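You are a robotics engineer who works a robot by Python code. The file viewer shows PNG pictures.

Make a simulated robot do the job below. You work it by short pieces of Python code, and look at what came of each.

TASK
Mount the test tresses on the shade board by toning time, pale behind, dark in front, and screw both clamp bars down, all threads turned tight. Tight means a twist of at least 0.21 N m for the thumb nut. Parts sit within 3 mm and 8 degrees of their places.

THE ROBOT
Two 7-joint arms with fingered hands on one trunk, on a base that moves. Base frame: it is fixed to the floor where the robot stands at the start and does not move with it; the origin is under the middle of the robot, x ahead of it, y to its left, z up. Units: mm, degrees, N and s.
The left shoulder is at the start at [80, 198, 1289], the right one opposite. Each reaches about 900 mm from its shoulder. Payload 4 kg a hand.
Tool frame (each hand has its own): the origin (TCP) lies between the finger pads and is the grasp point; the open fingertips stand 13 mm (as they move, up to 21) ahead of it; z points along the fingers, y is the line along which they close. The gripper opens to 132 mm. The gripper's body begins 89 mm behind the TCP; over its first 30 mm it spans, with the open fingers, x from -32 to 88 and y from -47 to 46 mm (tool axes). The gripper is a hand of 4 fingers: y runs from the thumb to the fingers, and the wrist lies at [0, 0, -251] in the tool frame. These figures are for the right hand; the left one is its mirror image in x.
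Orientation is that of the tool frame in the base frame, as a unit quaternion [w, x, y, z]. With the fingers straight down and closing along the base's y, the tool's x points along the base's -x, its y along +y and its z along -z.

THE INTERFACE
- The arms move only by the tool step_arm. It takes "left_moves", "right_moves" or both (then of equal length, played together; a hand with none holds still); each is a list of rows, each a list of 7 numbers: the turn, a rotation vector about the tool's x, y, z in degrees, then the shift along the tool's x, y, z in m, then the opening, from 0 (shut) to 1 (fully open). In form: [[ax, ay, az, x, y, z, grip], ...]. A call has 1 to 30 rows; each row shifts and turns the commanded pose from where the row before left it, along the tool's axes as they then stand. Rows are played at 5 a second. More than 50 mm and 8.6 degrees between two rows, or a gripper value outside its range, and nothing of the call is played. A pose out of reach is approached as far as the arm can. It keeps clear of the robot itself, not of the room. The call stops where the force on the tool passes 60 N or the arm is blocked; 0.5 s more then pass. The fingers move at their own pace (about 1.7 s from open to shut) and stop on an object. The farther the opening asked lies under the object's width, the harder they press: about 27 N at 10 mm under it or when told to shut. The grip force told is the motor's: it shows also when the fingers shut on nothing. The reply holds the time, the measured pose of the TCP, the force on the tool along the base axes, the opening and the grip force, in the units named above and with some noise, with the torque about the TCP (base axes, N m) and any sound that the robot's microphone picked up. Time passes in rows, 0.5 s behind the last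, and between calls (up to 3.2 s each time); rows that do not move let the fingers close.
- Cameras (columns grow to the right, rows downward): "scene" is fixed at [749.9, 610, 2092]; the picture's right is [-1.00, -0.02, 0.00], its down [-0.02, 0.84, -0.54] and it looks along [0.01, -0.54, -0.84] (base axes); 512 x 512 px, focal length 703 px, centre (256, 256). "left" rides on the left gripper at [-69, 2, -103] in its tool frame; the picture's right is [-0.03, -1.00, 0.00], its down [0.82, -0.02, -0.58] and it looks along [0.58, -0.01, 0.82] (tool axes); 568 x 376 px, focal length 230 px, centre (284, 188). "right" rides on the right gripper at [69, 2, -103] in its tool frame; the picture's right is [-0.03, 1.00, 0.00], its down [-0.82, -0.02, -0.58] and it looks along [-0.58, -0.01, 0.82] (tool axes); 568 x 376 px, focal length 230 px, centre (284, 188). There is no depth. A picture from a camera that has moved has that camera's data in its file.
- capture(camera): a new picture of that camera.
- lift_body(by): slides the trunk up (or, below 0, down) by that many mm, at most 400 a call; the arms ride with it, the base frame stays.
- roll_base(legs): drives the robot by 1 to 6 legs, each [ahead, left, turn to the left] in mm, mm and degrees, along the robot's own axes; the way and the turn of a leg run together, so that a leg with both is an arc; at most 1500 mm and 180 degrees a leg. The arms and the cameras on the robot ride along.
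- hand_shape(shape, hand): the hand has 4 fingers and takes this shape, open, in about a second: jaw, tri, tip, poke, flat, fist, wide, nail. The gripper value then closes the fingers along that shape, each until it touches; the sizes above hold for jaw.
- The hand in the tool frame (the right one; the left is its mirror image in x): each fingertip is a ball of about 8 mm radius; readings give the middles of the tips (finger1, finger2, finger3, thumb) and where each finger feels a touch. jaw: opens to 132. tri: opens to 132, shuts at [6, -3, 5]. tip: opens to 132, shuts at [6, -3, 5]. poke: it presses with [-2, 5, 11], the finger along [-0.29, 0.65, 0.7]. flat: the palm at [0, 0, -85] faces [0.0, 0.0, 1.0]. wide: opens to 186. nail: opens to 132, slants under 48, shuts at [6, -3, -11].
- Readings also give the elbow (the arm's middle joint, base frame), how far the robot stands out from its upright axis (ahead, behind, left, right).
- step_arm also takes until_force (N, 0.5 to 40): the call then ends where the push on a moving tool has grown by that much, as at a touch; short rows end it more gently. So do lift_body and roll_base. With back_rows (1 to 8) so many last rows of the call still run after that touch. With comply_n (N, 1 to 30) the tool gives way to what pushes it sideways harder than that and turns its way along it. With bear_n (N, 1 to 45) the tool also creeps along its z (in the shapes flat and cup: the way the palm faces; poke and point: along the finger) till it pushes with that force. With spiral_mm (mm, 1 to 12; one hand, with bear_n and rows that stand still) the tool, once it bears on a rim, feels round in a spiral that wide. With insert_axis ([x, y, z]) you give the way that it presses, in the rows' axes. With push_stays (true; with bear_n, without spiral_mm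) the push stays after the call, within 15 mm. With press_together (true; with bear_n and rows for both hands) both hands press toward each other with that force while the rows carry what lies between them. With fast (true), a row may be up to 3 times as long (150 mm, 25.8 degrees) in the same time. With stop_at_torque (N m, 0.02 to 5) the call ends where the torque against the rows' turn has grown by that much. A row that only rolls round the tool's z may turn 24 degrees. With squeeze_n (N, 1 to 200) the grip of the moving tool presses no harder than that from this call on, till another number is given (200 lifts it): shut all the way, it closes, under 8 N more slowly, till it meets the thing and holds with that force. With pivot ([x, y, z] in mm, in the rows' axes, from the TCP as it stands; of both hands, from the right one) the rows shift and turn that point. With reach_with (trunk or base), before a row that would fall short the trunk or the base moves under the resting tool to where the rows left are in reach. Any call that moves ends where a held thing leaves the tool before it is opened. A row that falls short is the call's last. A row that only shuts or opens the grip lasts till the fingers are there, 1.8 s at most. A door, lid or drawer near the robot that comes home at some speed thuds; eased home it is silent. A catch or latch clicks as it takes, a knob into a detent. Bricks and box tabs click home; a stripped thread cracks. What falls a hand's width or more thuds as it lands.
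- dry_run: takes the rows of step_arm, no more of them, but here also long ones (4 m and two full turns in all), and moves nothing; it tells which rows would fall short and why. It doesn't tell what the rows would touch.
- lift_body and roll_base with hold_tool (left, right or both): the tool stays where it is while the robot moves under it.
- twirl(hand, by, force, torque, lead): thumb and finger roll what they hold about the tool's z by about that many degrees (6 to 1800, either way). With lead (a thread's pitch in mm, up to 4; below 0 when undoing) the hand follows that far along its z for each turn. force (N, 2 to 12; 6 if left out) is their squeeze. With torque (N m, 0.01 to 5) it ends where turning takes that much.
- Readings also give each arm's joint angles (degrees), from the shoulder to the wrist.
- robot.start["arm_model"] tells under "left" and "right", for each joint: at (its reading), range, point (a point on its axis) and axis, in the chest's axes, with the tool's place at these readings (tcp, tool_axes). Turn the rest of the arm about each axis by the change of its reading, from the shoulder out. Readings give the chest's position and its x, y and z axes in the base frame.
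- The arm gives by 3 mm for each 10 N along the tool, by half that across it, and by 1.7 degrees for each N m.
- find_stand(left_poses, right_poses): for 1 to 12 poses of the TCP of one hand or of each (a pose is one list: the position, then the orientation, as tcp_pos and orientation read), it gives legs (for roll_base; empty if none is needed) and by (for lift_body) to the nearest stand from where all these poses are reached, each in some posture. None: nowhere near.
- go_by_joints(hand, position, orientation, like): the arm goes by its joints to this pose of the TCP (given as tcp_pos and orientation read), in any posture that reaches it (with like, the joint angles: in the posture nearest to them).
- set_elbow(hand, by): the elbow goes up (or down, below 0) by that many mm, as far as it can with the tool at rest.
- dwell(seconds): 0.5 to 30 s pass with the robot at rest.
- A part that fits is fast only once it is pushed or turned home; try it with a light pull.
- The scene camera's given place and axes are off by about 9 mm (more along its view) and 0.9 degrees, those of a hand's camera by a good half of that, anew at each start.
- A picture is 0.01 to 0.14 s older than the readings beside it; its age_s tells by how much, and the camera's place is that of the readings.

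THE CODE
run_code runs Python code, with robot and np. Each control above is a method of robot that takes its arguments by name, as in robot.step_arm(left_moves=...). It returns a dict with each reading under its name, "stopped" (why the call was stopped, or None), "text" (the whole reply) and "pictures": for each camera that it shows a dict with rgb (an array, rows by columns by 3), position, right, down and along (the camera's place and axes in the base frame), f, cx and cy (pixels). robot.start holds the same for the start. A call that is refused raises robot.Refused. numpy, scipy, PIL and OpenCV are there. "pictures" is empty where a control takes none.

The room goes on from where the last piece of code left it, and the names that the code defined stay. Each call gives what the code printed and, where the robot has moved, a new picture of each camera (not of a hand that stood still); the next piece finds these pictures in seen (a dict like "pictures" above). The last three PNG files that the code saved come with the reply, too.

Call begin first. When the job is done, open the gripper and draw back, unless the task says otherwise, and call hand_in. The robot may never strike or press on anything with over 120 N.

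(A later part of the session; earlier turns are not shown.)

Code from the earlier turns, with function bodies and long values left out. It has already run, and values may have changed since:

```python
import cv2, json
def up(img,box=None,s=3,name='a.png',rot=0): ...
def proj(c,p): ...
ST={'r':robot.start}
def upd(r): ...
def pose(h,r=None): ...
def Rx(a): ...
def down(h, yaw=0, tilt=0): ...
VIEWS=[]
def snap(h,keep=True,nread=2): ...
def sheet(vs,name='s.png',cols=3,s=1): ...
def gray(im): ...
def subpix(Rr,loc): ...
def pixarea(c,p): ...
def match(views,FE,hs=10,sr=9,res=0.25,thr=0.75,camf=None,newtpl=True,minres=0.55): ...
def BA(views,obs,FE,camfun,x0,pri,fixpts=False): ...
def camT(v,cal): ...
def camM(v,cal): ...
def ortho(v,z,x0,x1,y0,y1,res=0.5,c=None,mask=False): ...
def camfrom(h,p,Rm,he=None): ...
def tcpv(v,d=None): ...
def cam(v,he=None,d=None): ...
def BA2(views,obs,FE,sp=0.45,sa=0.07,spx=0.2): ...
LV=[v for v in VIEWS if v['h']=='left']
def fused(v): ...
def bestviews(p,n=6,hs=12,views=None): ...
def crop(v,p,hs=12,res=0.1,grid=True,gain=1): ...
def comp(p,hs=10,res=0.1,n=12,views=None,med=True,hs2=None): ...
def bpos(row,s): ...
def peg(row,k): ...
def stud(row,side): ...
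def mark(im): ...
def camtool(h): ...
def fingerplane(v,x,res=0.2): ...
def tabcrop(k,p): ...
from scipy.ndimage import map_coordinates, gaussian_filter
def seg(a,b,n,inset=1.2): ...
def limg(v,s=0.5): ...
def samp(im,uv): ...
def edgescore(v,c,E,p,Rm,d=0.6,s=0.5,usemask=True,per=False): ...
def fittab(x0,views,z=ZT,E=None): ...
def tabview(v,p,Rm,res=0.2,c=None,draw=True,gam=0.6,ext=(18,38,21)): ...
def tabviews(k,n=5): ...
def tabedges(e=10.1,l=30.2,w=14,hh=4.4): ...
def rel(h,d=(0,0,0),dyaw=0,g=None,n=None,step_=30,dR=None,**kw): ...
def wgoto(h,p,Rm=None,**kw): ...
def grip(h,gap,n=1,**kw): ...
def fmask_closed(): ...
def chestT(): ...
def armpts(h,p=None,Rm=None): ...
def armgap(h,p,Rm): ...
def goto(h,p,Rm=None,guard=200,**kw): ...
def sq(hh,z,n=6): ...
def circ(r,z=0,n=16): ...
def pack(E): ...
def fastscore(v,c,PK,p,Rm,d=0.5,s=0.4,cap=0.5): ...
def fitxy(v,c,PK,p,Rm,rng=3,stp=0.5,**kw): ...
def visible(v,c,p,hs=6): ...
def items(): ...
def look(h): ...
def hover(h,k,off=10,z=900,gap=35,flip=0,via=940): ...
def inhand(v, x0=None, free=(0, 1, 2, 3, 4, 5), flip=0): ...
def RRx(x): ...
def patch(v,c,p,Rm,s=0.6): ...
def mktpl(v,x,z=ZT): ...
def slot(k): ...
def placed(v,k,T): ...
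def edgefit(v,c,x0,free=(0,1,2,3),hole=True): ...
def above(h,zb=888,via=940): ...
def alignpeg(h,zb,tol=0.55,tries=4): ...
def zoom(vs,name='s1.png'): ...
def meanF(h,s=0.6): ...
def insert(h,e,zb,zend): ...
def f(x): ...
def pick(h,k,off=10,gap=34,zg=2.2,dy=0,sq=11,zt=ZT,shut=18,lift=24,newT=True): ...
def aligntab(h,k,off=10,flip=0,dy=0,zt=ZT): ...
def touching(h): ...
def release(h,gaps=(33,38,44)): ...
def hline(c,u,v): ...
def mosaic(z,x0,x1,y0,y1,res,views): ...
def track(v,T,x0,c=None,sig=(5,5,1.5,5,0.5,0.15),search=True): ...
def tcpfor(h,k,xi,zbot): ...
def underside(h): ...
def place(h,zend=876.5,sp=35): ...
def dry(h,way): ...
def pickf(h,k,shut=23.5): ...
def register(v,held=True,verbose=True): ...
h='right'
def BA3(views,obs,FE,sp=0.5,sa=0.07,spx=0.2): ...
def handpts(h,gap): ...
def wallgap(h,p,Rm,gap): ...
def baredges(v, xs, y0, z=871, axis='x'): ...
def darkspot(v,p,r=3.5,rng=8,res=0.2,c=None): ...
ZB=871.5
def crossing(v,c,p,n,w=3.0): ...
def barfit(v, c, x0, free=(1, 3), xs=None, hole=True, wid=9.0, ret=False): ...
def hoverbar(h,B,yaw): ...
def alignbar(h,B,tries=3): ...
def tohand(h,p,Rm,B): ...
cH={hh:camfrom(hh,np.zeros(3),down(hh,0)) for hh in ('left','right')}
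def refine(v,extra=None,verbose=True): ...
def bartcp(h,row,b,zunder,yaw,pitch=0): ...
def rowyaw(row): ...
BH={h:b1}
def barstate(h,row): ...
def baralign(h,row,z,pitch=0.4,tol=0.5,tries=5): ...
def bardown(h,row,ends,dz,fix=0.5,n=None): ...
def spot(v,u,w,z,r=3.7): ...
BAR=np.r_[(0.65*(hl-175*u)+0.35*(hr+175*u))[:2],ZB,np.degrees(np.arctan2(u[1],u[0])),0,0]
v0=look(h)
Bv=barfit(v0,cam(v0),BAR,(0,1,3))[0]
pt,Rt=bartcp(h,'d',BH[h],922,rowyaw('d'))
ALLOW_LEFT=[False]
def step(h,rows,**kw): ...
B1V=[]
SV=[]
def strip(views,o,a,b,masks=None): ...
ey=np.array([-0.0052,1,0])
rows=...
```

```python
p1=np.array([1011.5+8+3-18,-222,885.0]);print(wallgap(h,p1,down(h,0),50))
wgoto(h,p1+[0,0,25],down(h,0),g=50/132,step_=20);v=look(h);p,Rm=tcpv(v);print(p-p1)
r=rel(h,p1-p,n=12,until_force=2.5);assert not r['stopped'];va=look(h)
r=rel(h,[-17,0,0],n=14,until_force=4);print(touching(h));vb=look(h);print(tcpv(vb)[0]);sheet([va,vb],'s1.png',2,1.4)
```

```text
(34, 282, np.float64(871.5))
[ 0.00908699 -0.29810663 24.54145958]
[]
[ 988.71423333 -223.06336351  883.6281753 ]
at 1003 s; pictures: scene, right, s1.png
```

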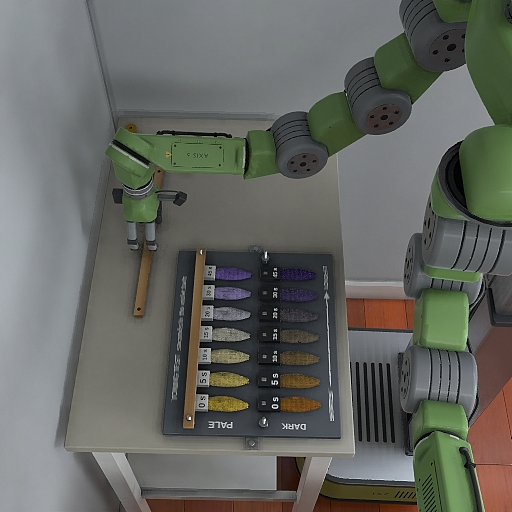

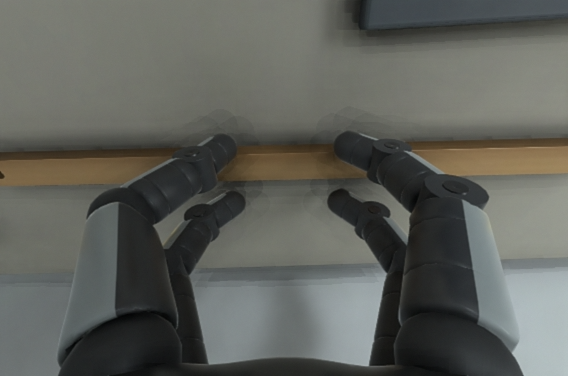

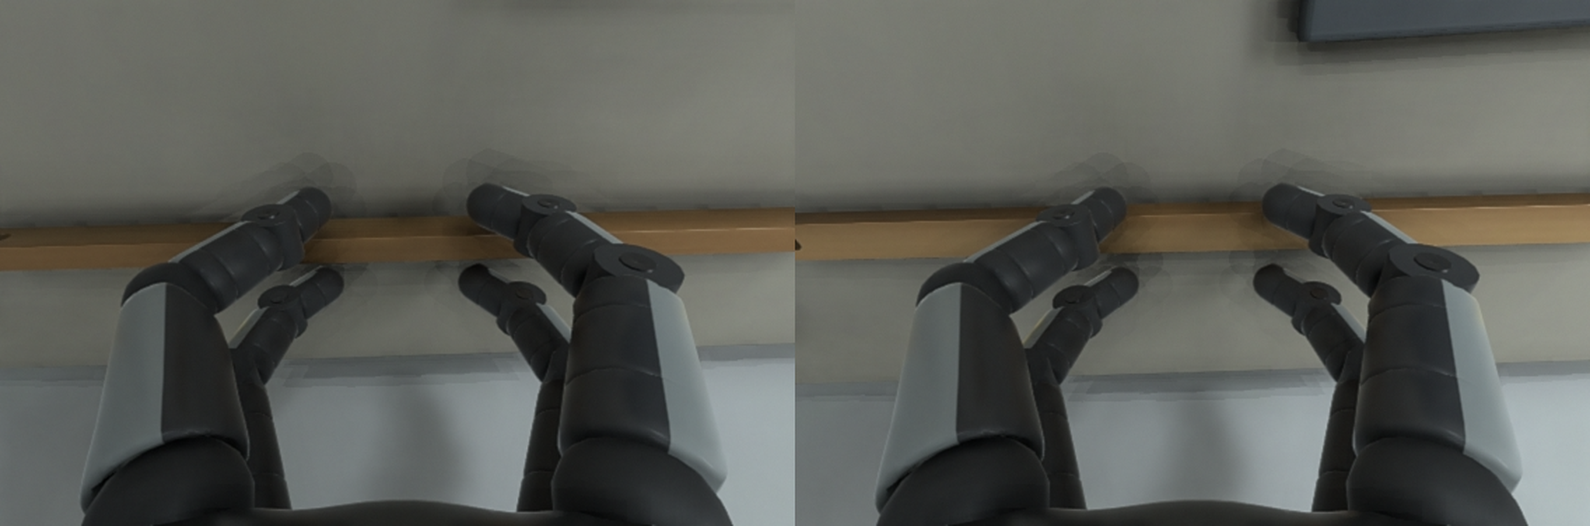

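```python
h='right'
print(pose(h))
print(touching(h))
rel(h,(0,0,45),step_=10)
print(pose(h))
```

```text
(array([ 990.7, -223.7,  884. ]), array([[-0.999984  ,  0.00400396, -0.00399596],
       [ 0.00399596,  0.99999   ,  0.00200798],
       [ 0.00400396,  0.00199198, -0.99999   ]]))
[]
(array([ 988.7, -223.9,  928.9]), array([[-0.999984  ,  0.00400396, -0.00399596],
       [ 0.00399596,  0.99999   ,  0.00200798],
       [ 0.00400396,  0.00199198, -0.99999   ]]))
at 1004 s; pictures: scene, right
```

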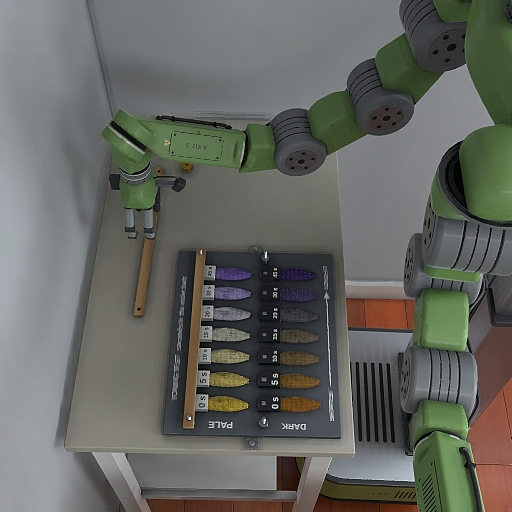

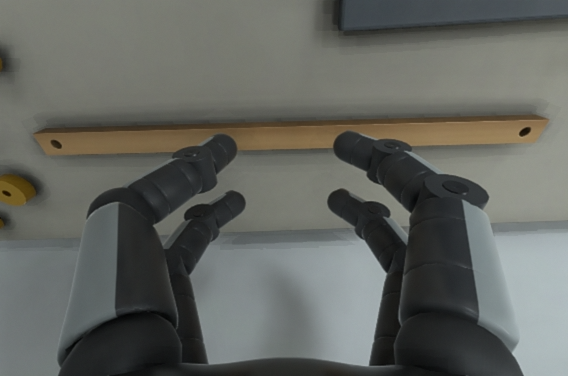

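```python
v=look(h)
print(tcpv(v)[0], v.keys())
a=spot(v,56,144,ZB);b=spot(v,524,132,ZB)
print(a,b,np.linalg.norm(a-b))
print(BAR)
print(ST['r']['text'])
```

```text
[ 986.76363629 -222.77727181  928.62712405] dict_keys(['h', 'rgb', 'p', 'R', 'nom', 'ps', 'q', 'fm', 'f'])
[ 984.47797816 -396.43309008  871.5       ] [984.99848392 -47.98326286 871.5       ] 348.45021597513664
[ 993.02115606 -222.11996593  871.5          89.63837241    0.            0.        ]
clock: 1004.9
left_tcp_pos: [518.1, 491.5, 1025.4]
left_orientation: [-0.001, 0.708, 0.707, 0.001]
left_wrist_force: [-1.1, -0.2, 0.5]
left_mean force: [0.43, 0.09, -0.06]
left_ft_torque: [0.02, 0.0, -0.01]
left_finger_gap: 39.4
left_gripper_force: 0.0
left_shape: tip
left_fingertips: [[-18.4, 27.9, 4.5], [17.9, 28.1, 5.1], [18.6, -28.1, 4.3], [-18.1, -27.9, 5.1]]
left_joint angles: [84.8, -13.8, 78.8, 52.8, 107.4, 162.2, 22.5]
left_elbow: [489.2, 204.3, 1168.3]
right_tcp_pos: [989.1, -224.0, 928.9]
right_orientation: [-0.002, 0.002, 1.0, 0.001]
right_wrist_force: [0.1, 0.1, 0.9]
right_mean force: [-0.15, -0.38, -0.03]
right_ft_torque: [-0.02, -0.01, -0.02]
right_finger_gap: 49.6
right_gripper_force: 0.0
right_shape: tip
right_fingertips: [[17.7, 31.8, 4.3], [-17.8, 32.9, 4.5], [-17.7, -33.3, 5.2], [18.1, -33.4, 4.5]]
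right_joint angles: [-10.4, 26.6, 16.5, 65.2, 126.8, 139.1, 47.6]
right_elbow: [694.1, -278.2, 1117.5]
trunk travel left (down, up): [-776.0, 64.0]
robot x, y, heading: [400.8, -122.6, 0.2]
stands out: [652.0, 275.0, 669.0, 275.0]
chest position: [402.1, -119.6, 1367.9]
chest axes: [[1.0, 0.0007, -0.0018], [-0.0007, 1.0, -0.0013], [0.0018, 0.0013, 1.0]]
stops so far: 2, the hardest at 64 N
at 1005 s; pictures: scene
```

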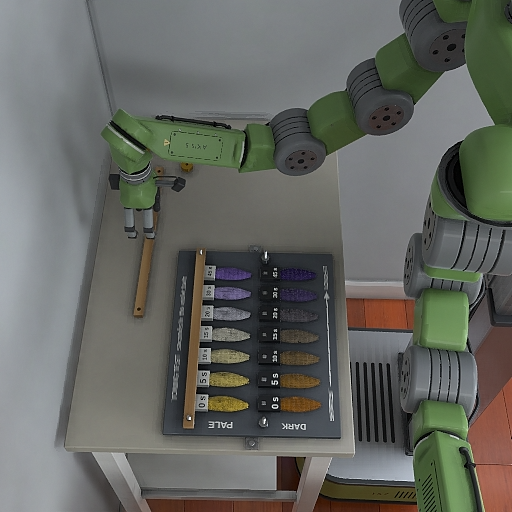

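```python
BAR=np.array([984.7,-222.2,871.5,89.9,0,0])
wgoto(h,[BAR[0],BAR[1],940],down(h,45),step_=30)
hoverbar(h,BAR,BAR[3])
v,x,p,d=alignbar(h,BAR)
print(x,p,d)
```

```text
bar [ 1.   -0.27  0.   -0.06  0.    0.  ] 0.08 True move [0.78 1.11 0.  ] [ 0.24  0.3  -0.2 ] z 889.1
bar [1.1  2.33 0.   0.   0.   0.  ] 0.05 True move [0.74 0.88 0.  ] [-0.18  0.21 -0.2 ] z 889.4
bar [ 1.33  1.24  0.   -0.1   0.    0.  ] 0.05 True move [-0.52 -0.03  0.  ] [-0.12 -0.31  0.28] z 889.1
[ 986.03248947 -220.95805554  871.5          89.80256711    0.            0.        ] [ 986.55030931 -221.5495807   889.11766609] [-0.51890567 -0.03060799  0.        ]
at 1012 s; pictures: scene, right
```

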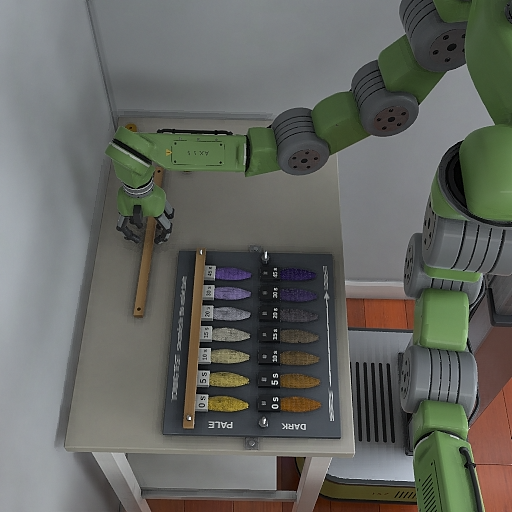

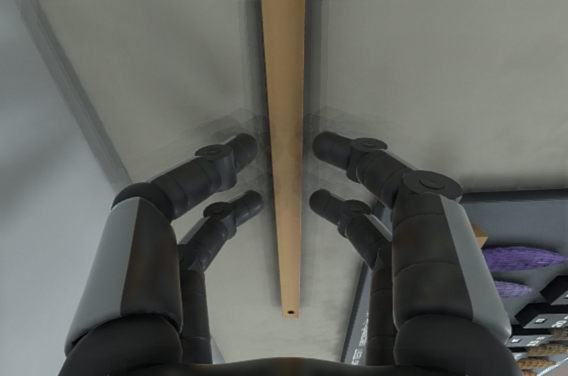

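```python
rel(h,(0,0,-10),step_=5)
r=rel(h,(0,0,-9),step_=1.5,until_force=2)
print(r['stopped'],pose(h)[0],meanF(h))
rel(h,(0,0,0.3))
v=look(h);p,Rm=tcpv(v);x,q,ok=barfit(v,cam(v),x,(0,1,3));print(p,x,q,ok)
b0=tohand(h,p,Rm,x);print(b0)
grip(h,7,1,squeeze_n=6)
grip(h,7,3)
print(ST['r']['text'])
v=look(h);b=barfit(v,cH[h],b0,(1,2,3,4));print(b)
```

```text
STOPPED stopped in row 6 (right hand): the force on the tool changed by as much as was asked; the commanded pose now lies on the row's line, as far along as the tool got
stopped in row 6 (right hand): the force on the tool changed by as much as was asked; the commanded pose now lies on the row's line, as far along as the tool got [ 989.3 -222.2  874. ] [-0.42 -0.09  1.03]
[ 985.81460694 -220.47569493  875.25173848] [ 985.61513074 -220.26067132  871.5          89.83446037    0.            0.        ] 0.08510895471369562 True
[ 0.20681182  0.18047054 -3.75316224  0.25281817  0.1044288   0.        ]
clock: 1017.4
left_tcp_pos: [518.2, 491.5, 1025.4]
left_orientation: [-0.001, 0.708, 0.707, 0.001]
left_wrist_force: [0.3, -1.1, 0.4]
left_mean force: [-0.28, 0.11, 0.02]
left_ft_torque: [-0.02, 0.05, -0.02]
left_finger_gap: 39.4
left_gripper_force: 0.0
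left_shape: tip
left_fingertips: [[-18.4, 27.9, 4.5], [17.9, 28.1, 5.1], [18.6, -28.1, 4.3], [-18.1, -27.9, 5.1]]
left_joint angles: [84.8, -13.8, 78.8, 52.8, 107.4, 162.2, 22.5]
left_elbow: [489.2, 204.3, 1168.3]
right_tcp_pos: [987.2, -220.5, 875.5]
right_orientation: [-0.002, -0.705, 0.71, 0.003]
right_wrist_force: [0.7, -0.5, 0.1]
right_mean force: [-0.27, -0.02, -0.01]
right_ft_torque: [-0.01, 0.03, -0.03]
right_finger_gap: 14.4
right_gripper_force: 5.6
right_shape: tip
right_fingertips: [[18.9, 14.5, 5.0], [-18.7, 14.7, 4.9], [-18.0, -13.0, 5.3], [17.3, -15.4, 4.4]]
right_touch: [[17.8, 9.0, 4.9], [-19.1, 8.8, 5.1], [-18.0, -8.4, 4.5], [18.3, -8.7, 4.7]]
right_joint angles: [-10.6, 23.8, 20.0, 54.7, 138.0, 122.2, -31.1]
right_elbow: [686.1, -281.1, 1119.0]
right joints allow a turn about the tool's z of: [200.0, -140.0]
trunk travel left (down, up): [-778.0, 62.0]
robot x, y, heading: [400.8, -122.6, 0.2]
stands out: [648.0, 275.0, 669.0, 275.0]
chest position: [402.2, -119.6, 1367.9]
chest axes: [[1.0, 0.0007, -0.0018], [-0.0007, 1.0, -0.0013], [0.0018, 0.0013, 1.0]]
stops so far: 2, the hardest at 64 N
(array([ 0.20681182, -0.19117618, -2.10647454,  0.6427238 ,  0.31219998,  0.        ]), np.float64(0.07397036655541633), True)
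at 1018 s; pictures: scene, right
```

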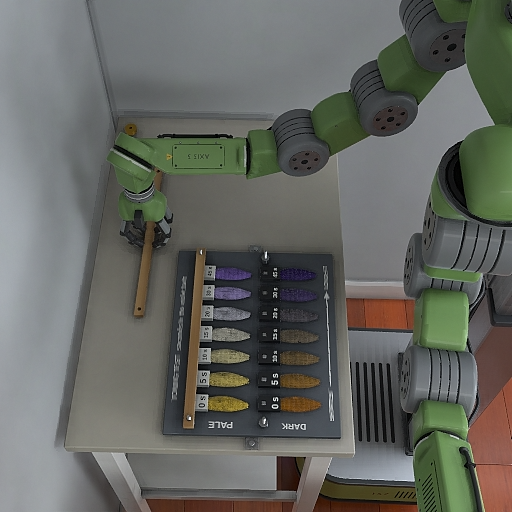

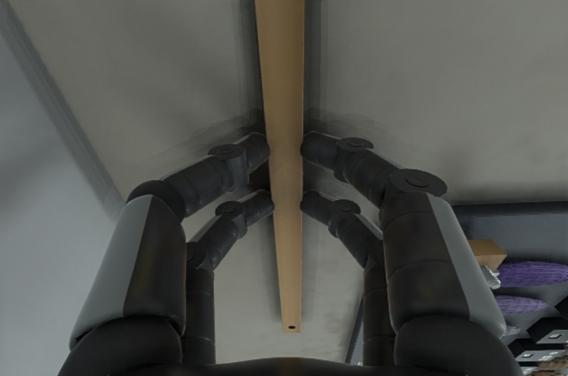

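```python
up(v['rgb'],(220,90,360,340),4,'z1.png')
grip(h,24,3)
print(touching(h),pose(h)[0])
r=step(h,[[0,0,0,0,0,0,24/132]]*4,bear_n=2)
print(r['stopped'],pose(h)[0],meanF(h))
r=step(h,[[0,0,0,0,0,0,7/132]]*5,bear_n=2,squeeze_n=7)
print(r['stopped'],pose(h)[0],meanF(h))
for k in ['right_tcp_pos','right_finger_gap','right_gripper_force','right_fingertips','right_touch','right_wrist_force']: print(k,ST['r'].get(k))
v=look(h);b=barfit(v,cH[h],b0,(1,2,3,4));print(b,tcpv(v)[0])
up(v['rgb'],(220,90,360,340),4,'z2.png')
```

```text
[] [ 987.2 -220.5  875.7]
None [ 987.6 -220.5  875.2] [-0.07  0.14  2.94]
None [ 988.7 -221.7  873.2] [0.5  0.44 0.75]
right_tcp_pos [988.7, -221.6, 873.2]
right_finger_gap 14.7
right_gripper_force 7.1
right_fingertips [[18.4, 14.9, 5.1], [-18.6, 14.8, 4.6], [-18.7, -14.5, 5.5], [18.1, -13.3, 4.2]]
right_touch [[17.5, 9.8, 6.0], [-18.1, 7.9, 4.5], [-17.8, -9.1, 5.1], [17.9, -8.2, 6.2]]
right_wrist_force [0.4, -0.2, 1.0]
(array([ 0.20681182,  0.02282841, -2.31738651,  0.01246703,  0.11480287,  0.        ]), np.float64(0.08492471311987959), True) [ 986.57090195 -220.32775331  873.33402934]
at 1024 s; pictures: scene, z1.png, z2.png
```

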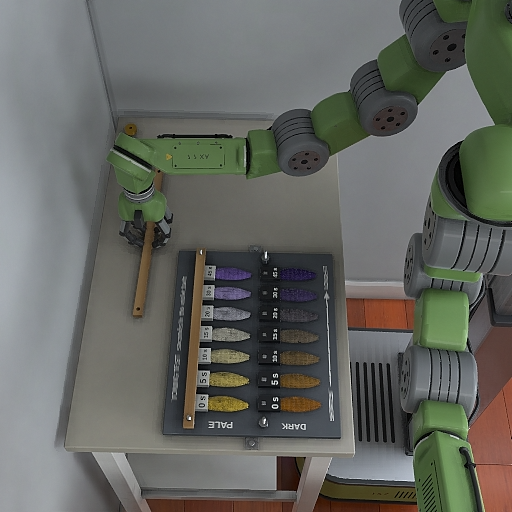

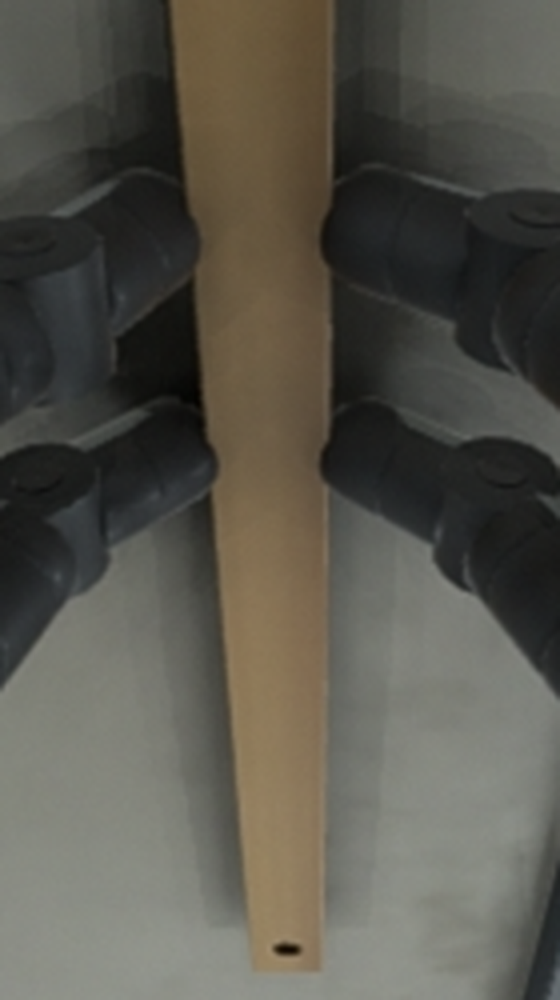

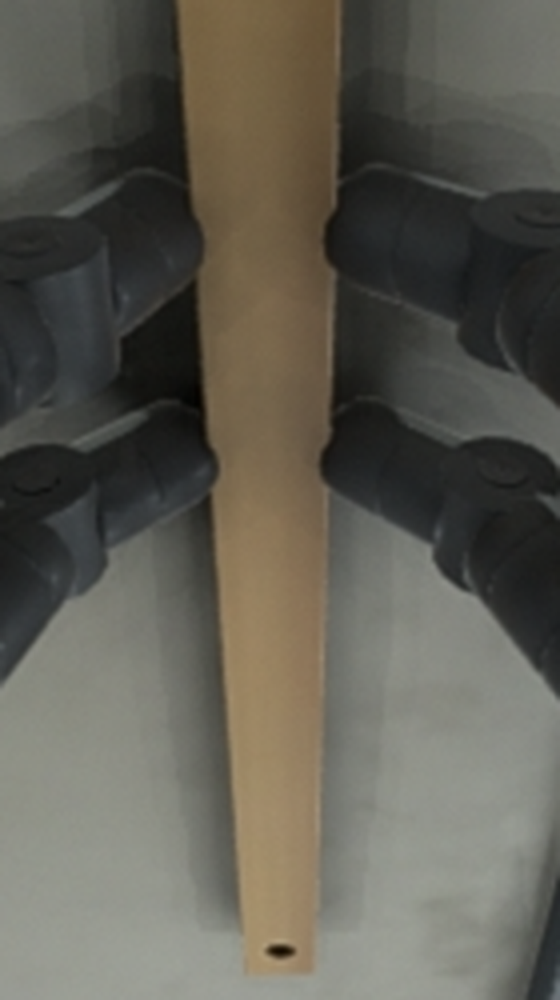

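```python
BH[h]=b[0]
def hold(h):
    v=look(h);b,q,ok=barfit(v,cH[h],BH[h],(1,2,3,4))
    r=ST['r'];print(b.round(2),round(q,2),ok,'gap',r[h+'_finger_gap'],'touch',r.get(h+'_touch'),'z',pose(h)[0][2]);return v,b
rel(h,(0,0,8),step_=4)
v,b=hold(h)
upd(robot.dwell(seconds=4));print(meanF(h))
v,b=hold(h)
upd(robot.dwell(seconds=4))
v,b=hold(h)
```

```text
[ 0.21  0.04 -2.33 -0.02  0.    0.  ] 0.08 True gap 14.7 touch [[18.5, 8.2, 5.4], [-17.8, 8.8, 5.5], [-18.3, -9.8, 5.0], [17.5, -8.4, 5.2]] z 881.3
[ 0.34 -0.17 -0.35]
[ 0.21 -0.12 -2.03 -0.28  0.64  0.  ] 0.05 True gap 15.2 touch [[17.2, 8.7, 5.6], [-18.1, 8.7, 5.1], [-18.0, -8.5, 4.8], [18.7, -9.3, 4.7]] z 881.3
[ 0.21  0.28 -2.15 -0.81  0.35  0.  ] 0.09 True gap 15.3 touch [[17.8, 10.2, 5.1], [-18.5, 9.2, 5.2], [-18.2, -8.6, 5.2], [17.8, -8.1, 4.5]] z 881.3
at 1034 s; pictures: scene, right
```

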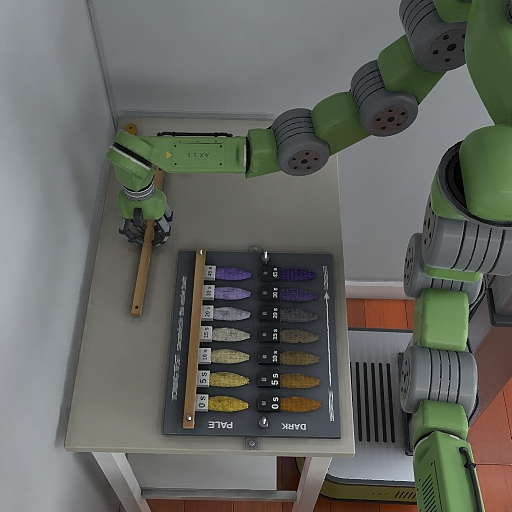

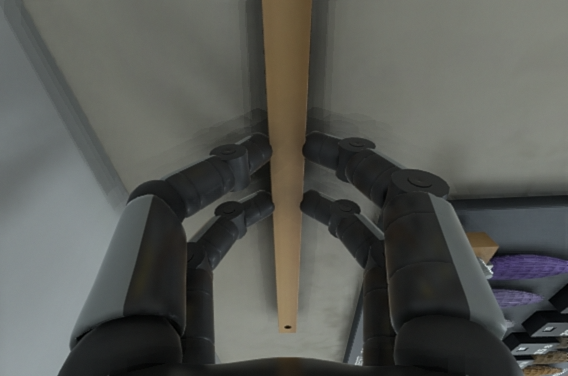

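```python
vs=[v]
for i in range(2):
    upd(robot.dwell(seconds=4));v,b=hold(h);vs.append(v);print(ST['r']['right_fingertips'],ST['r']['right_gripper_force'])
rel(h,(-10,20,0),step_=10);v,b=hold(h);vs.append(v)
rel(h,(0,40,0),step_=15);v,b=hold(h);vs.append(v)
from PIL import Image
ims=[cv2.resize(w['rgb'][90:340,235:345],None,fx=3,fy=3,interpolation=cv2.INTER_CUBIC) for w in vs]
Image.fromarray(np.hstack(ims)).save('z1.png')
```

```text
[ 0.21  0.09 -2.28 -0.55  0.31  0.  ] 0.06 True gap 15.0 touch [[18.4, 9.9, 4.7], [-17.7, 8.6, 5.3], [-17.9, -8.7, 4.1], [18.1, -8.8, 4.4]] z 881.3
[[17.9, 15.1, 4.8], [-18.6, 14.8, 4.6], [-17.4, -15.0, 4.9], [18.1, -13.3, 4.2]] 7.1
[ 0.21  0.09 -2.28 -0.54  0.31  0.  ] 0.08 True gap 15.0 touch [[17.6, 10.0, 4.8], [-18.5, 8.4, 4.9], [-18.1, -9.5, 4.9], [17.9, -8.3, 5.6]] z 881.2
[[17.9, 15.1, 4.8], [-18.6, 14.8, 4.6], [-17.4, -15.0, 4.9], [18.1, -13.3, 4.2]] 7.1
[ 0.21 -0.07 -2.39 -0.33  0.42  0.  ] 0.05 True gap 15.0 touch [[18.4, 9.1, 4.3], [-17.2, 9.0, 4.7], [-18.1, -8.4, 5.3], [17.4, -8.9, 5.0]] z 881.9
[ 0.21 -0.07 -2.25 -0.32  0.47  0.  ] 0.06 True gap 15.0 touch [[18.2, 9.3, 5.6], [-18.0, 9.1, 5.7], [-18.2, -8.9, 5.1], [18.2, -8.8, 4.8]] z 881.0
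at 1047 s; pictures: scene, right, z1.png
```

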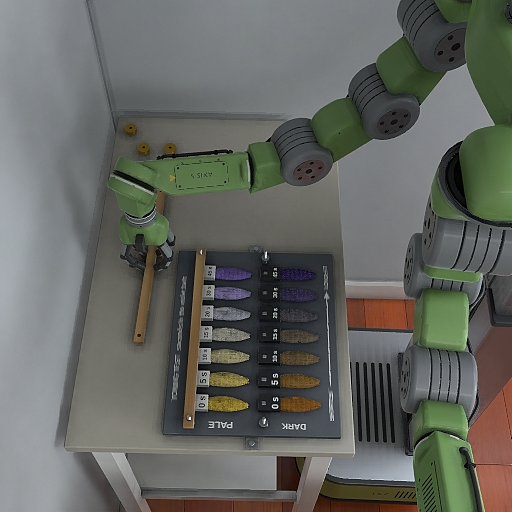

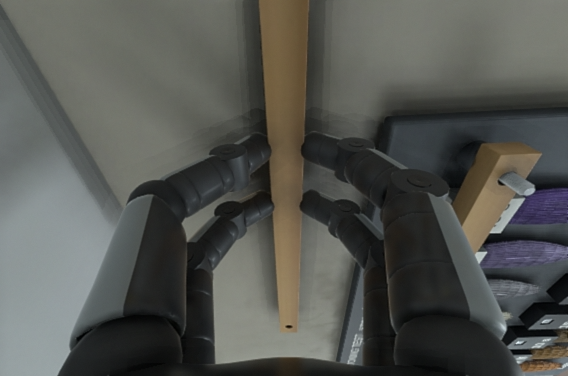

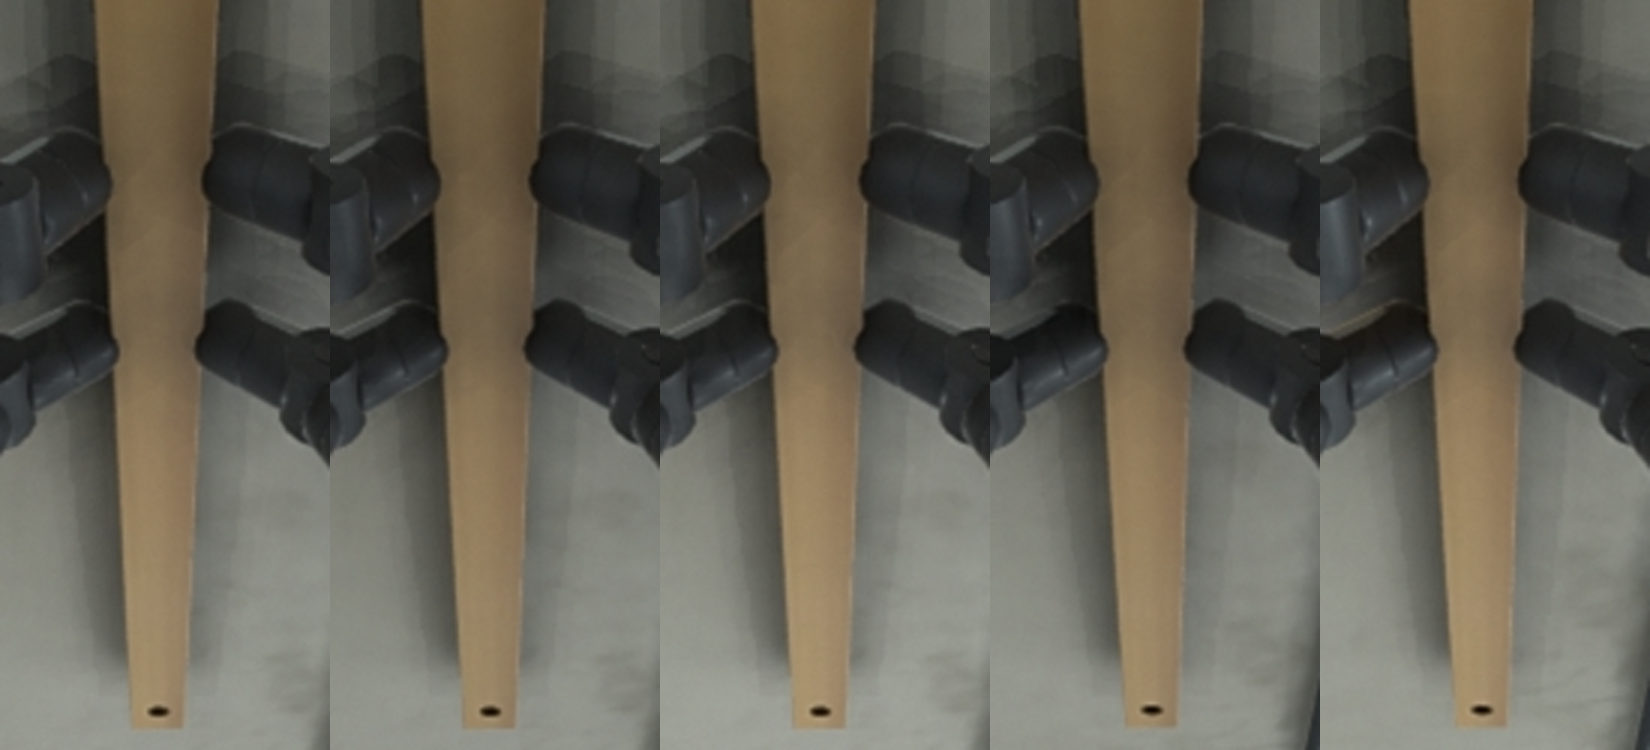

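```python
BH[h]=b
rel(h,(0,0,24),step_=6);v,b=hold(h)
rel(h,(0,0,28),step_=6);v,b=hold(h)
assert abs(b[2]+2.2)<1.2
BH[h]=b
pt,Rt=bartcp(h,'d',BH[h],921,rowyaw('d'));print(pt)
print(dry(h,[(pt,Rt)]))
wgoto(h,pt,Rt,step_=15)
v,p,Rm,b,ends=barstate(h,'d')
```

```text
[ 0.21 -0.2  -5.03 -0.37 -0.42  0.  ] 0.1 True gap 15.0 touch [[17.8, 9.8, 4.5], [-18.3, 8.3, 4.9], [-17.4, -9.5, 4.8], [18.6, -9.4, 5.2]] z 905.9
[ 0.21 -0.34 -3.51 -0.37  0.08  0.  ] 0.06 True gap 15.0 touch [[18.2, 9.8, 4.9], [-18.2, 8.4, 4.6], [-17.9, -9.2, 4.3], [18.4, -9.3, 3.9]] z 934.3
Traceback (most recent call last):
  File "code113", line 4, in <module>
    assert abs(b[2]+2.2)<1.2
           ^^^^^^^^^^^^^^^^^
AssertionError
at 1050 s; pictures: scene, right
```

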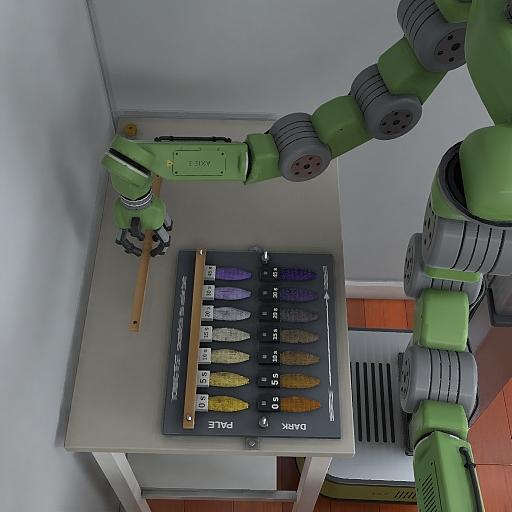

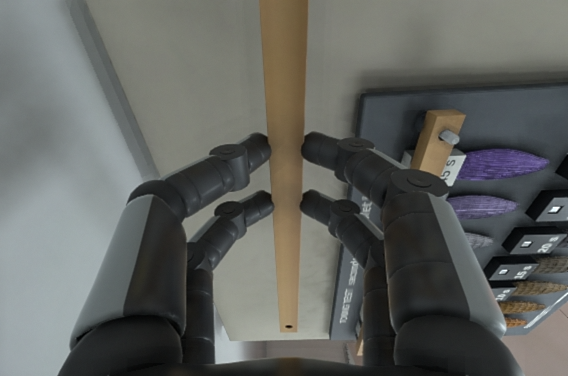

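```python
pt,Rt=bartcp(h,'d',BH[h],921,rowyaw('d'));print(pt,BH[h])
print(dry(h,[(pt,Rt)]))
wgoto(h,pt,Rt,step_=15)
v,p,Rm,b,ends=barstate(h,'d')
```

```text
[735.96860085   1.39855255 934.24376552] [ 0.20681182 -0.07027606 -2.24554976 -0.31932678  0.47229274  0.        ]
3 every row is in reach
None
  refine [ 0.11 -0.1   0.35 -0.04 -0.04 -0.02] ['p15', 'p20', 't2', 't4'] res 0.13
  in hand [ 0.21 -0.02 -2.25 -0.35  0.48  0.  ] left end [  0.11  -1.38 919.34] right end [  0.07  -1.38 918.11] F [-1.1, 0.6, -0.7] T [0.02, 0.0, -0.03]
at 1055 s; pictures: scene, right
```

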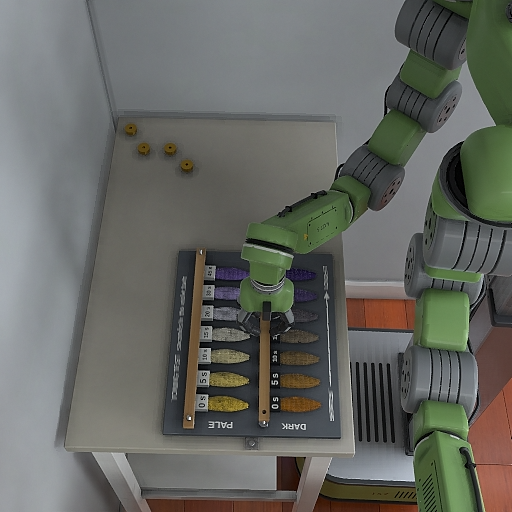

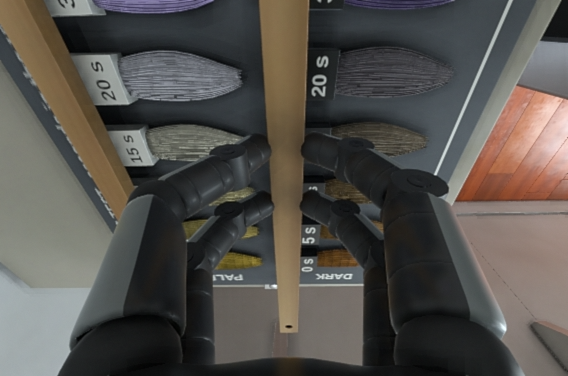

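```python
v,ends=baralign(h,'d',913,tol=.7,tries=3)
v,p,Rm,b,ends=barstate(h,'d')
```

```text
refine [ 0.05 -0.06  0.38 -0.04 -0.05 -0.02] ['p15', 'p20', 't2', 't4'] res 0.13
  in hand [ 0.21 -0.18 -2.25 -0.47  0.39  0.  ] left end [  0.72  -1.36 919.62] right end [ -0.06  -1.37 917.79] F [-0.3, 0.2, -0.8] T [-0.05, 0.0, 0.0]
  refine [-0.7  -0.27 -0.16 -0.    0.01 -0.01] ['p15', 'p20'] res 0.03
  in hand [ 0.21 -0.23 -2.25 -0.45  0.38  0.  ] left end [ -0.13   0.13 912.94] right end [ -0.88   0.12 914.37] F [0.3, -0.3, -0.5] T [0.02, 0.04, 0.0]
  refine [-0.46 -0.31 -0.24  0.    0.01 -0.03] ['p15', 'p20'] res 0.03
  in hand [ 0.21 -0.22 -2.25 -0.46  0.38  0.  ] left end [  0.07  -0.39 911.88] right end [ -0.2   -0.38 915.62] F [0.8, -0.2, -0.6] T [0.01, -0.01, 0.0]
  refine [-0.46 -0.26 -0.23  0.    0.01 -0.02] ['p15', 'p20'] res 0.02
  in hand [ 0.21 -0.21 -2.25 -0.44  0.44  0.  ] left end [ -0.    -0.36 911.77] right end [ -0.15  -0.34 915.86] F [-0.3, 0.2, -0.5] T [0.01, 0.01, -0.02]
at 1058 s; pictures: scene, right
```

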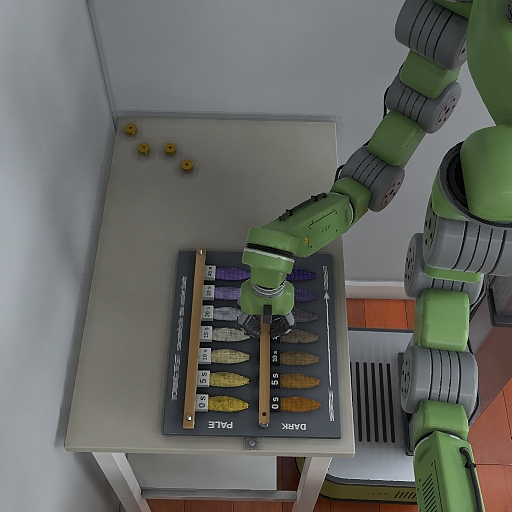

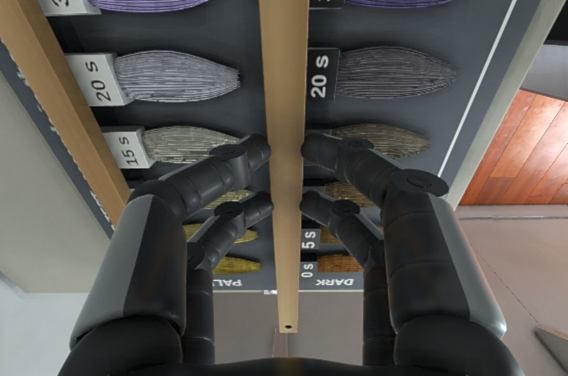

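```python
for i in range(7):
    r=rel(h,(0,0,-2),until_force=3)
    if r['stopped']: print(r['stopped'])
    v,p,Rm,b,ends=barstate(h,'d')
    if r['stopped'] or abs(b[4]-0.42)>0.7 or max(abs(ends[s][:2]).max() for s in ends)>1.2: break
up(v['rgb'],(240,250,340,350),6,'z1.png')
```

```text
refine [ 0.75 -0.41  0.04 -0.01 -0.01 -0.01] ['p15', 'p20'] res 0.04
  in hand [ 0.21 -0.21 -2.25 -0.61  0.8   0.  ] left end [  0.2   -0.49 908.59] right end [ -1.24  -0.46 914.69] F [-1.1, 0.4, 0.0] T [0.0, 0.01, 0.01]
at 1059 s; pictures: scene, z1.png
```

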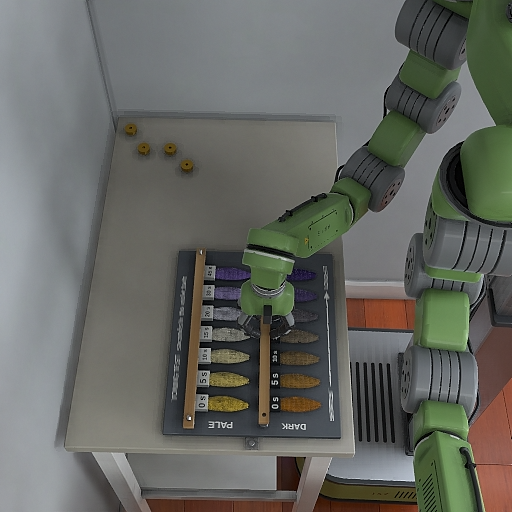

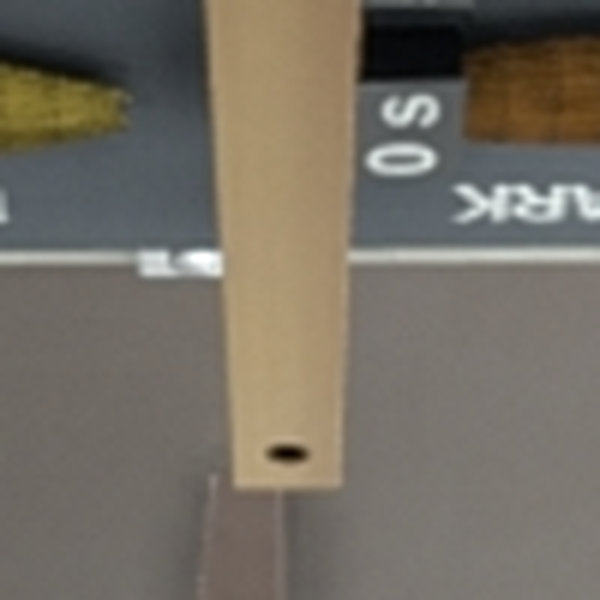

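```python
for i in range(6):
    r=rel(h,(0,0,-2),until_force=3)
    if r['stopped']: print(r['stopped'])
    v,p,Rm,b,ends=barstate(h,'d')
    if r['stopped'] or abs(b[4]-0.5)>0.9 or max(abs(ends[s][:2]).max() for s in ends)>1.8: break
up(v['rgb'],(240,250,340,350),6,'z1.png')
```

```text
refine [-0.16 -0.82  0.1  -0.01 -0.   -0.01] ['p15', 'p20'] res 0.06
  in hand [ 0.21 -0.17 -2.25 -0.65  0.79  0.  ] left end [  0.96   0.54 905.94] right end [ -0.65   0.56 912.04] F [1.1, 0.7, -0.7] T [-0.01, -0.02, 0.0]
  refine [-0.12  0.33 -0.01  0.01  0.   -0.01] ['p15', 'p20'] res 0.05
  in hand [ 0.21 -0.15 -2.25 -0.61  0.47  0.  ] left end [  0.95   0.33 904.65] right end [ -0.18   0.34 909.12] F [0.0, 0.5, -0.6] T [0.06, 0.01, 0.0]
  refine [ 0.33 -0.26  0.01  0.   -0.   -0.02] ['p15', 'p20'] res 0.03
  in hand [ 0.21 -0.17 -2.25 -0.69  0.47  0.  ] left end [  0.98   0.1  903.82] right end [ -0.59   0.09 907.67] F [0.0, 2.2, -0.5] T [0.05, -0.01, 0.0]
  refine [ 0.44 -0.68  0.05 -0.   -0.01 -0.02] ['p15', 'p20'] res 0.01
  in hand [ 0.21 -0.18 -2.25 -0.72  0.18  0.  ] left end [  0.96   0.05 903.33] right end [ -0.78   0.02 905.02] F [-0.5, 3.8, 0.1] T [0.06, 0.0, -0.02]
  refine [ 0.12 -0.08 -0.15 -0.    0.01  0.  ] ['p15', 'p20'] res 0.05
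  in hand [ 0.21 -0.24 -2.25 -0.79  0.17  0.  ] left end [  1.1    0.02 901.79] right end [ -1.04  -0.01 903.73] F [-0.2, 3.8, -0.1] T [0.05, 0.01, 0.01]
  refine [ 0.52  0.02 -0.2   0.    0.01 -0.02] ['p15', 'p20'] res 0.09
  in hand [ 0.21 -0.25 -2.25 -0.72  0.22  0.  ] left end [  0.6    0.01 900.01] right end [ -1.05  -0.01 902.49] F [0.0, 2.4, -0.4] T [0.07, -0.01, 0.03]
at 1066 s; pictures: scene, right, z1.png
```

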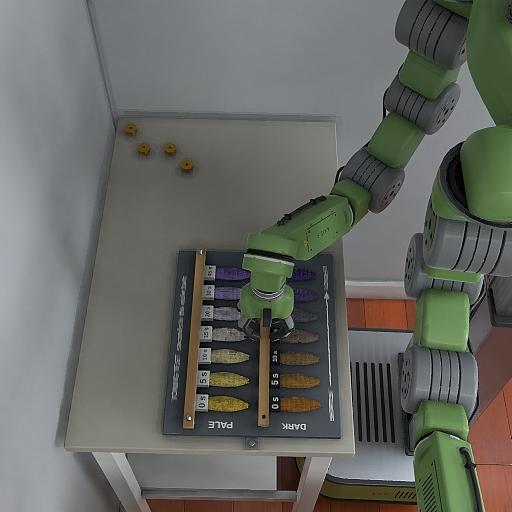

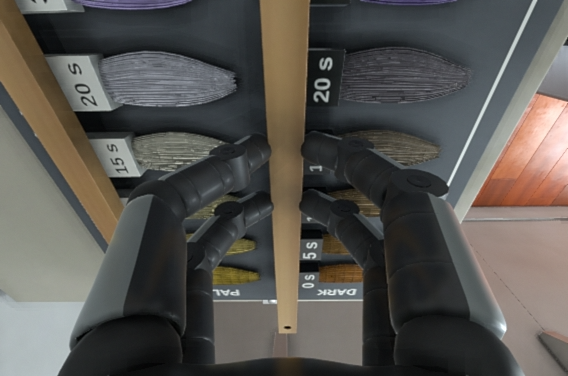

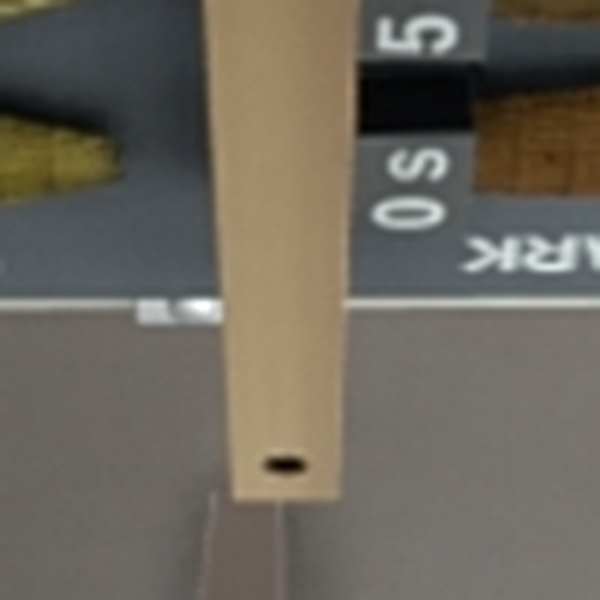

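```python
for i in range(8):
    F=np.array(ST['r'][h+'_wrist_force']);zz=(ends[1][2]+ends[-1][2])/2
    if zz<885.3: break
    r=rel(h,(0,0.3 if F[1]>1.5 else (-0.3 if F[1]<-1.5 else 0),-min(3.5,zz-884.5)),step_=2,until_force=3)
    if r['stopped']: print(r['stopped'][:60])
    v,p,Rm,b,ends=barstate(h,'d')
    if r['stopped'] or abs(b[4]-0.3)>1.0 or max(abs(ends[s][:2]).max() for s in ends)>2: break
print(meanF(h),pose(h)[0])
```

```text
refine [-0.67 -0.59 -0.11 -0.    0.    0.02] ['d20', 'p15', 'p20'] res 0.02
Traceback (most recent call last):
  File "code118", line 6, in <module>
    v,p,Rm,b,ends=barstate(h,'d')
                  ~~~~~~~~^^^^^^^
  File "code92", line 6, in barstate
    v=look(h);refine(v,bmask);b,q,ok=barfit(v,cH[h],BH[h],(1,3,4));assert ok;BH[h]=b
                                                                          ^^
AssertionError
at 1067 s; pictures: scene, right
```

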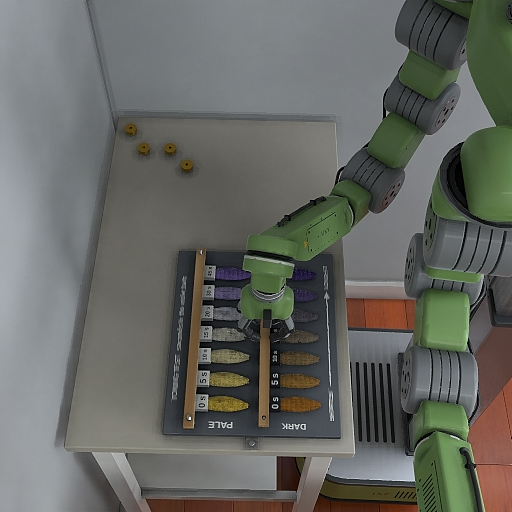

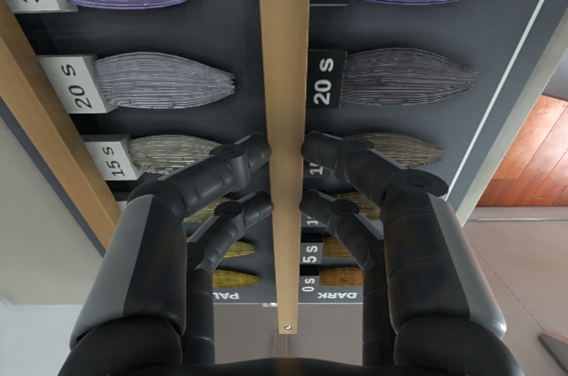

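```python
for i in range(6):
    F=meanF(h);p=tcpv(look(h))[0];zz=p[2]-2.25-11
    print(p.round(1),zz.round(1),F)
    if zz<885.2 or F[2]>1.5: break
    r=rel(h,(0,0.3 if F[1]>1.5 else (-0.3 if F[1]<-1.5 else 0),-min(3.5,zz-884.3)),step_=2,until_force=3)
    if r['stopped']: print(r['stopped'][:60])
v=look(h);print(barfit(v,cH[h],BH[h],(1,3,4),hole=False),ST['r']['right_touch'])
```

```text
[736.2   2.1 910.2] 896.9 [0.24 2.92 0.27]
[736.4   2.3 906.1] 892.9 [ 0.18  0.73 -0.42]
[735.8   2.4 902.3] 889.1 [ 0.19  0.32 -0.74]
[735.8   2.8 898.3] 885.1 [ 0.14  0.35 -0.61]
(array([ 0.20681182, -0.14433799, -2.24554976, -0.70426192, -0.03176448,  0.        ]), np.float64(0.11364414602588457), False) [[17.2, 8.8, 5.3], [-18.0, 9.3, 5.8], [-18.1, -9.8, 5.2], [18.5, -8.4, 4.3]]
at 1074 s; pictures: scene, right
```

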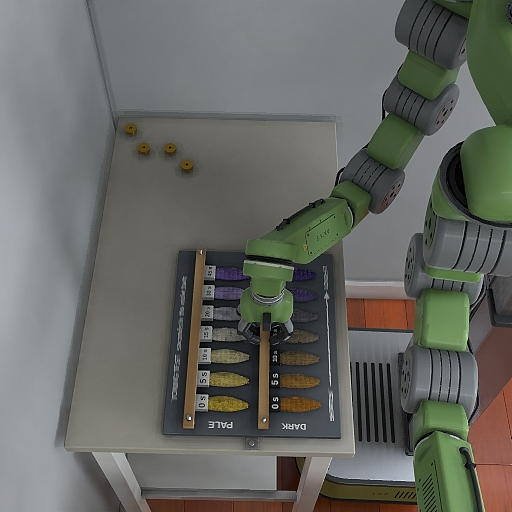

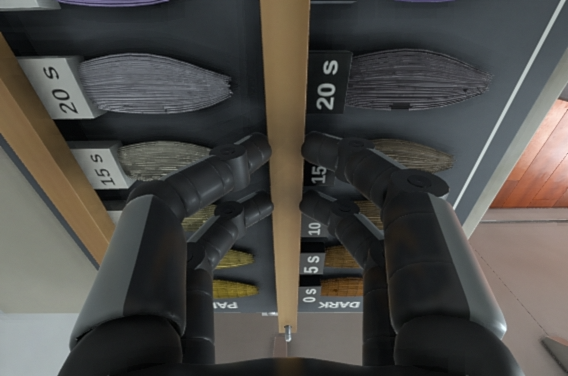

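```python
r=rel(h,(0,0,-0.8),until_force=2);print(r['stopped'],meanF(h),pose(h)[0])
ALLOW_LEFT[0]=True
grip(h,30,3)
ALLOW_LEFT[0]=False
print(touching(h),ST['r']['right_finger_gap'])
assert not touching(h)
rel(h,(0,0,12),step_=6)
print(touching(h),meanF(h))
rel(h,(0,0,50),step_=25)
v=look(h)
```

```text
None [ 0.85  0.1  -0.22] [737.1   2.1 898.8]
[] 29.8
[] [-0.04 -0.24 -0.02]
at 1080 s; pictures: scene, right
```

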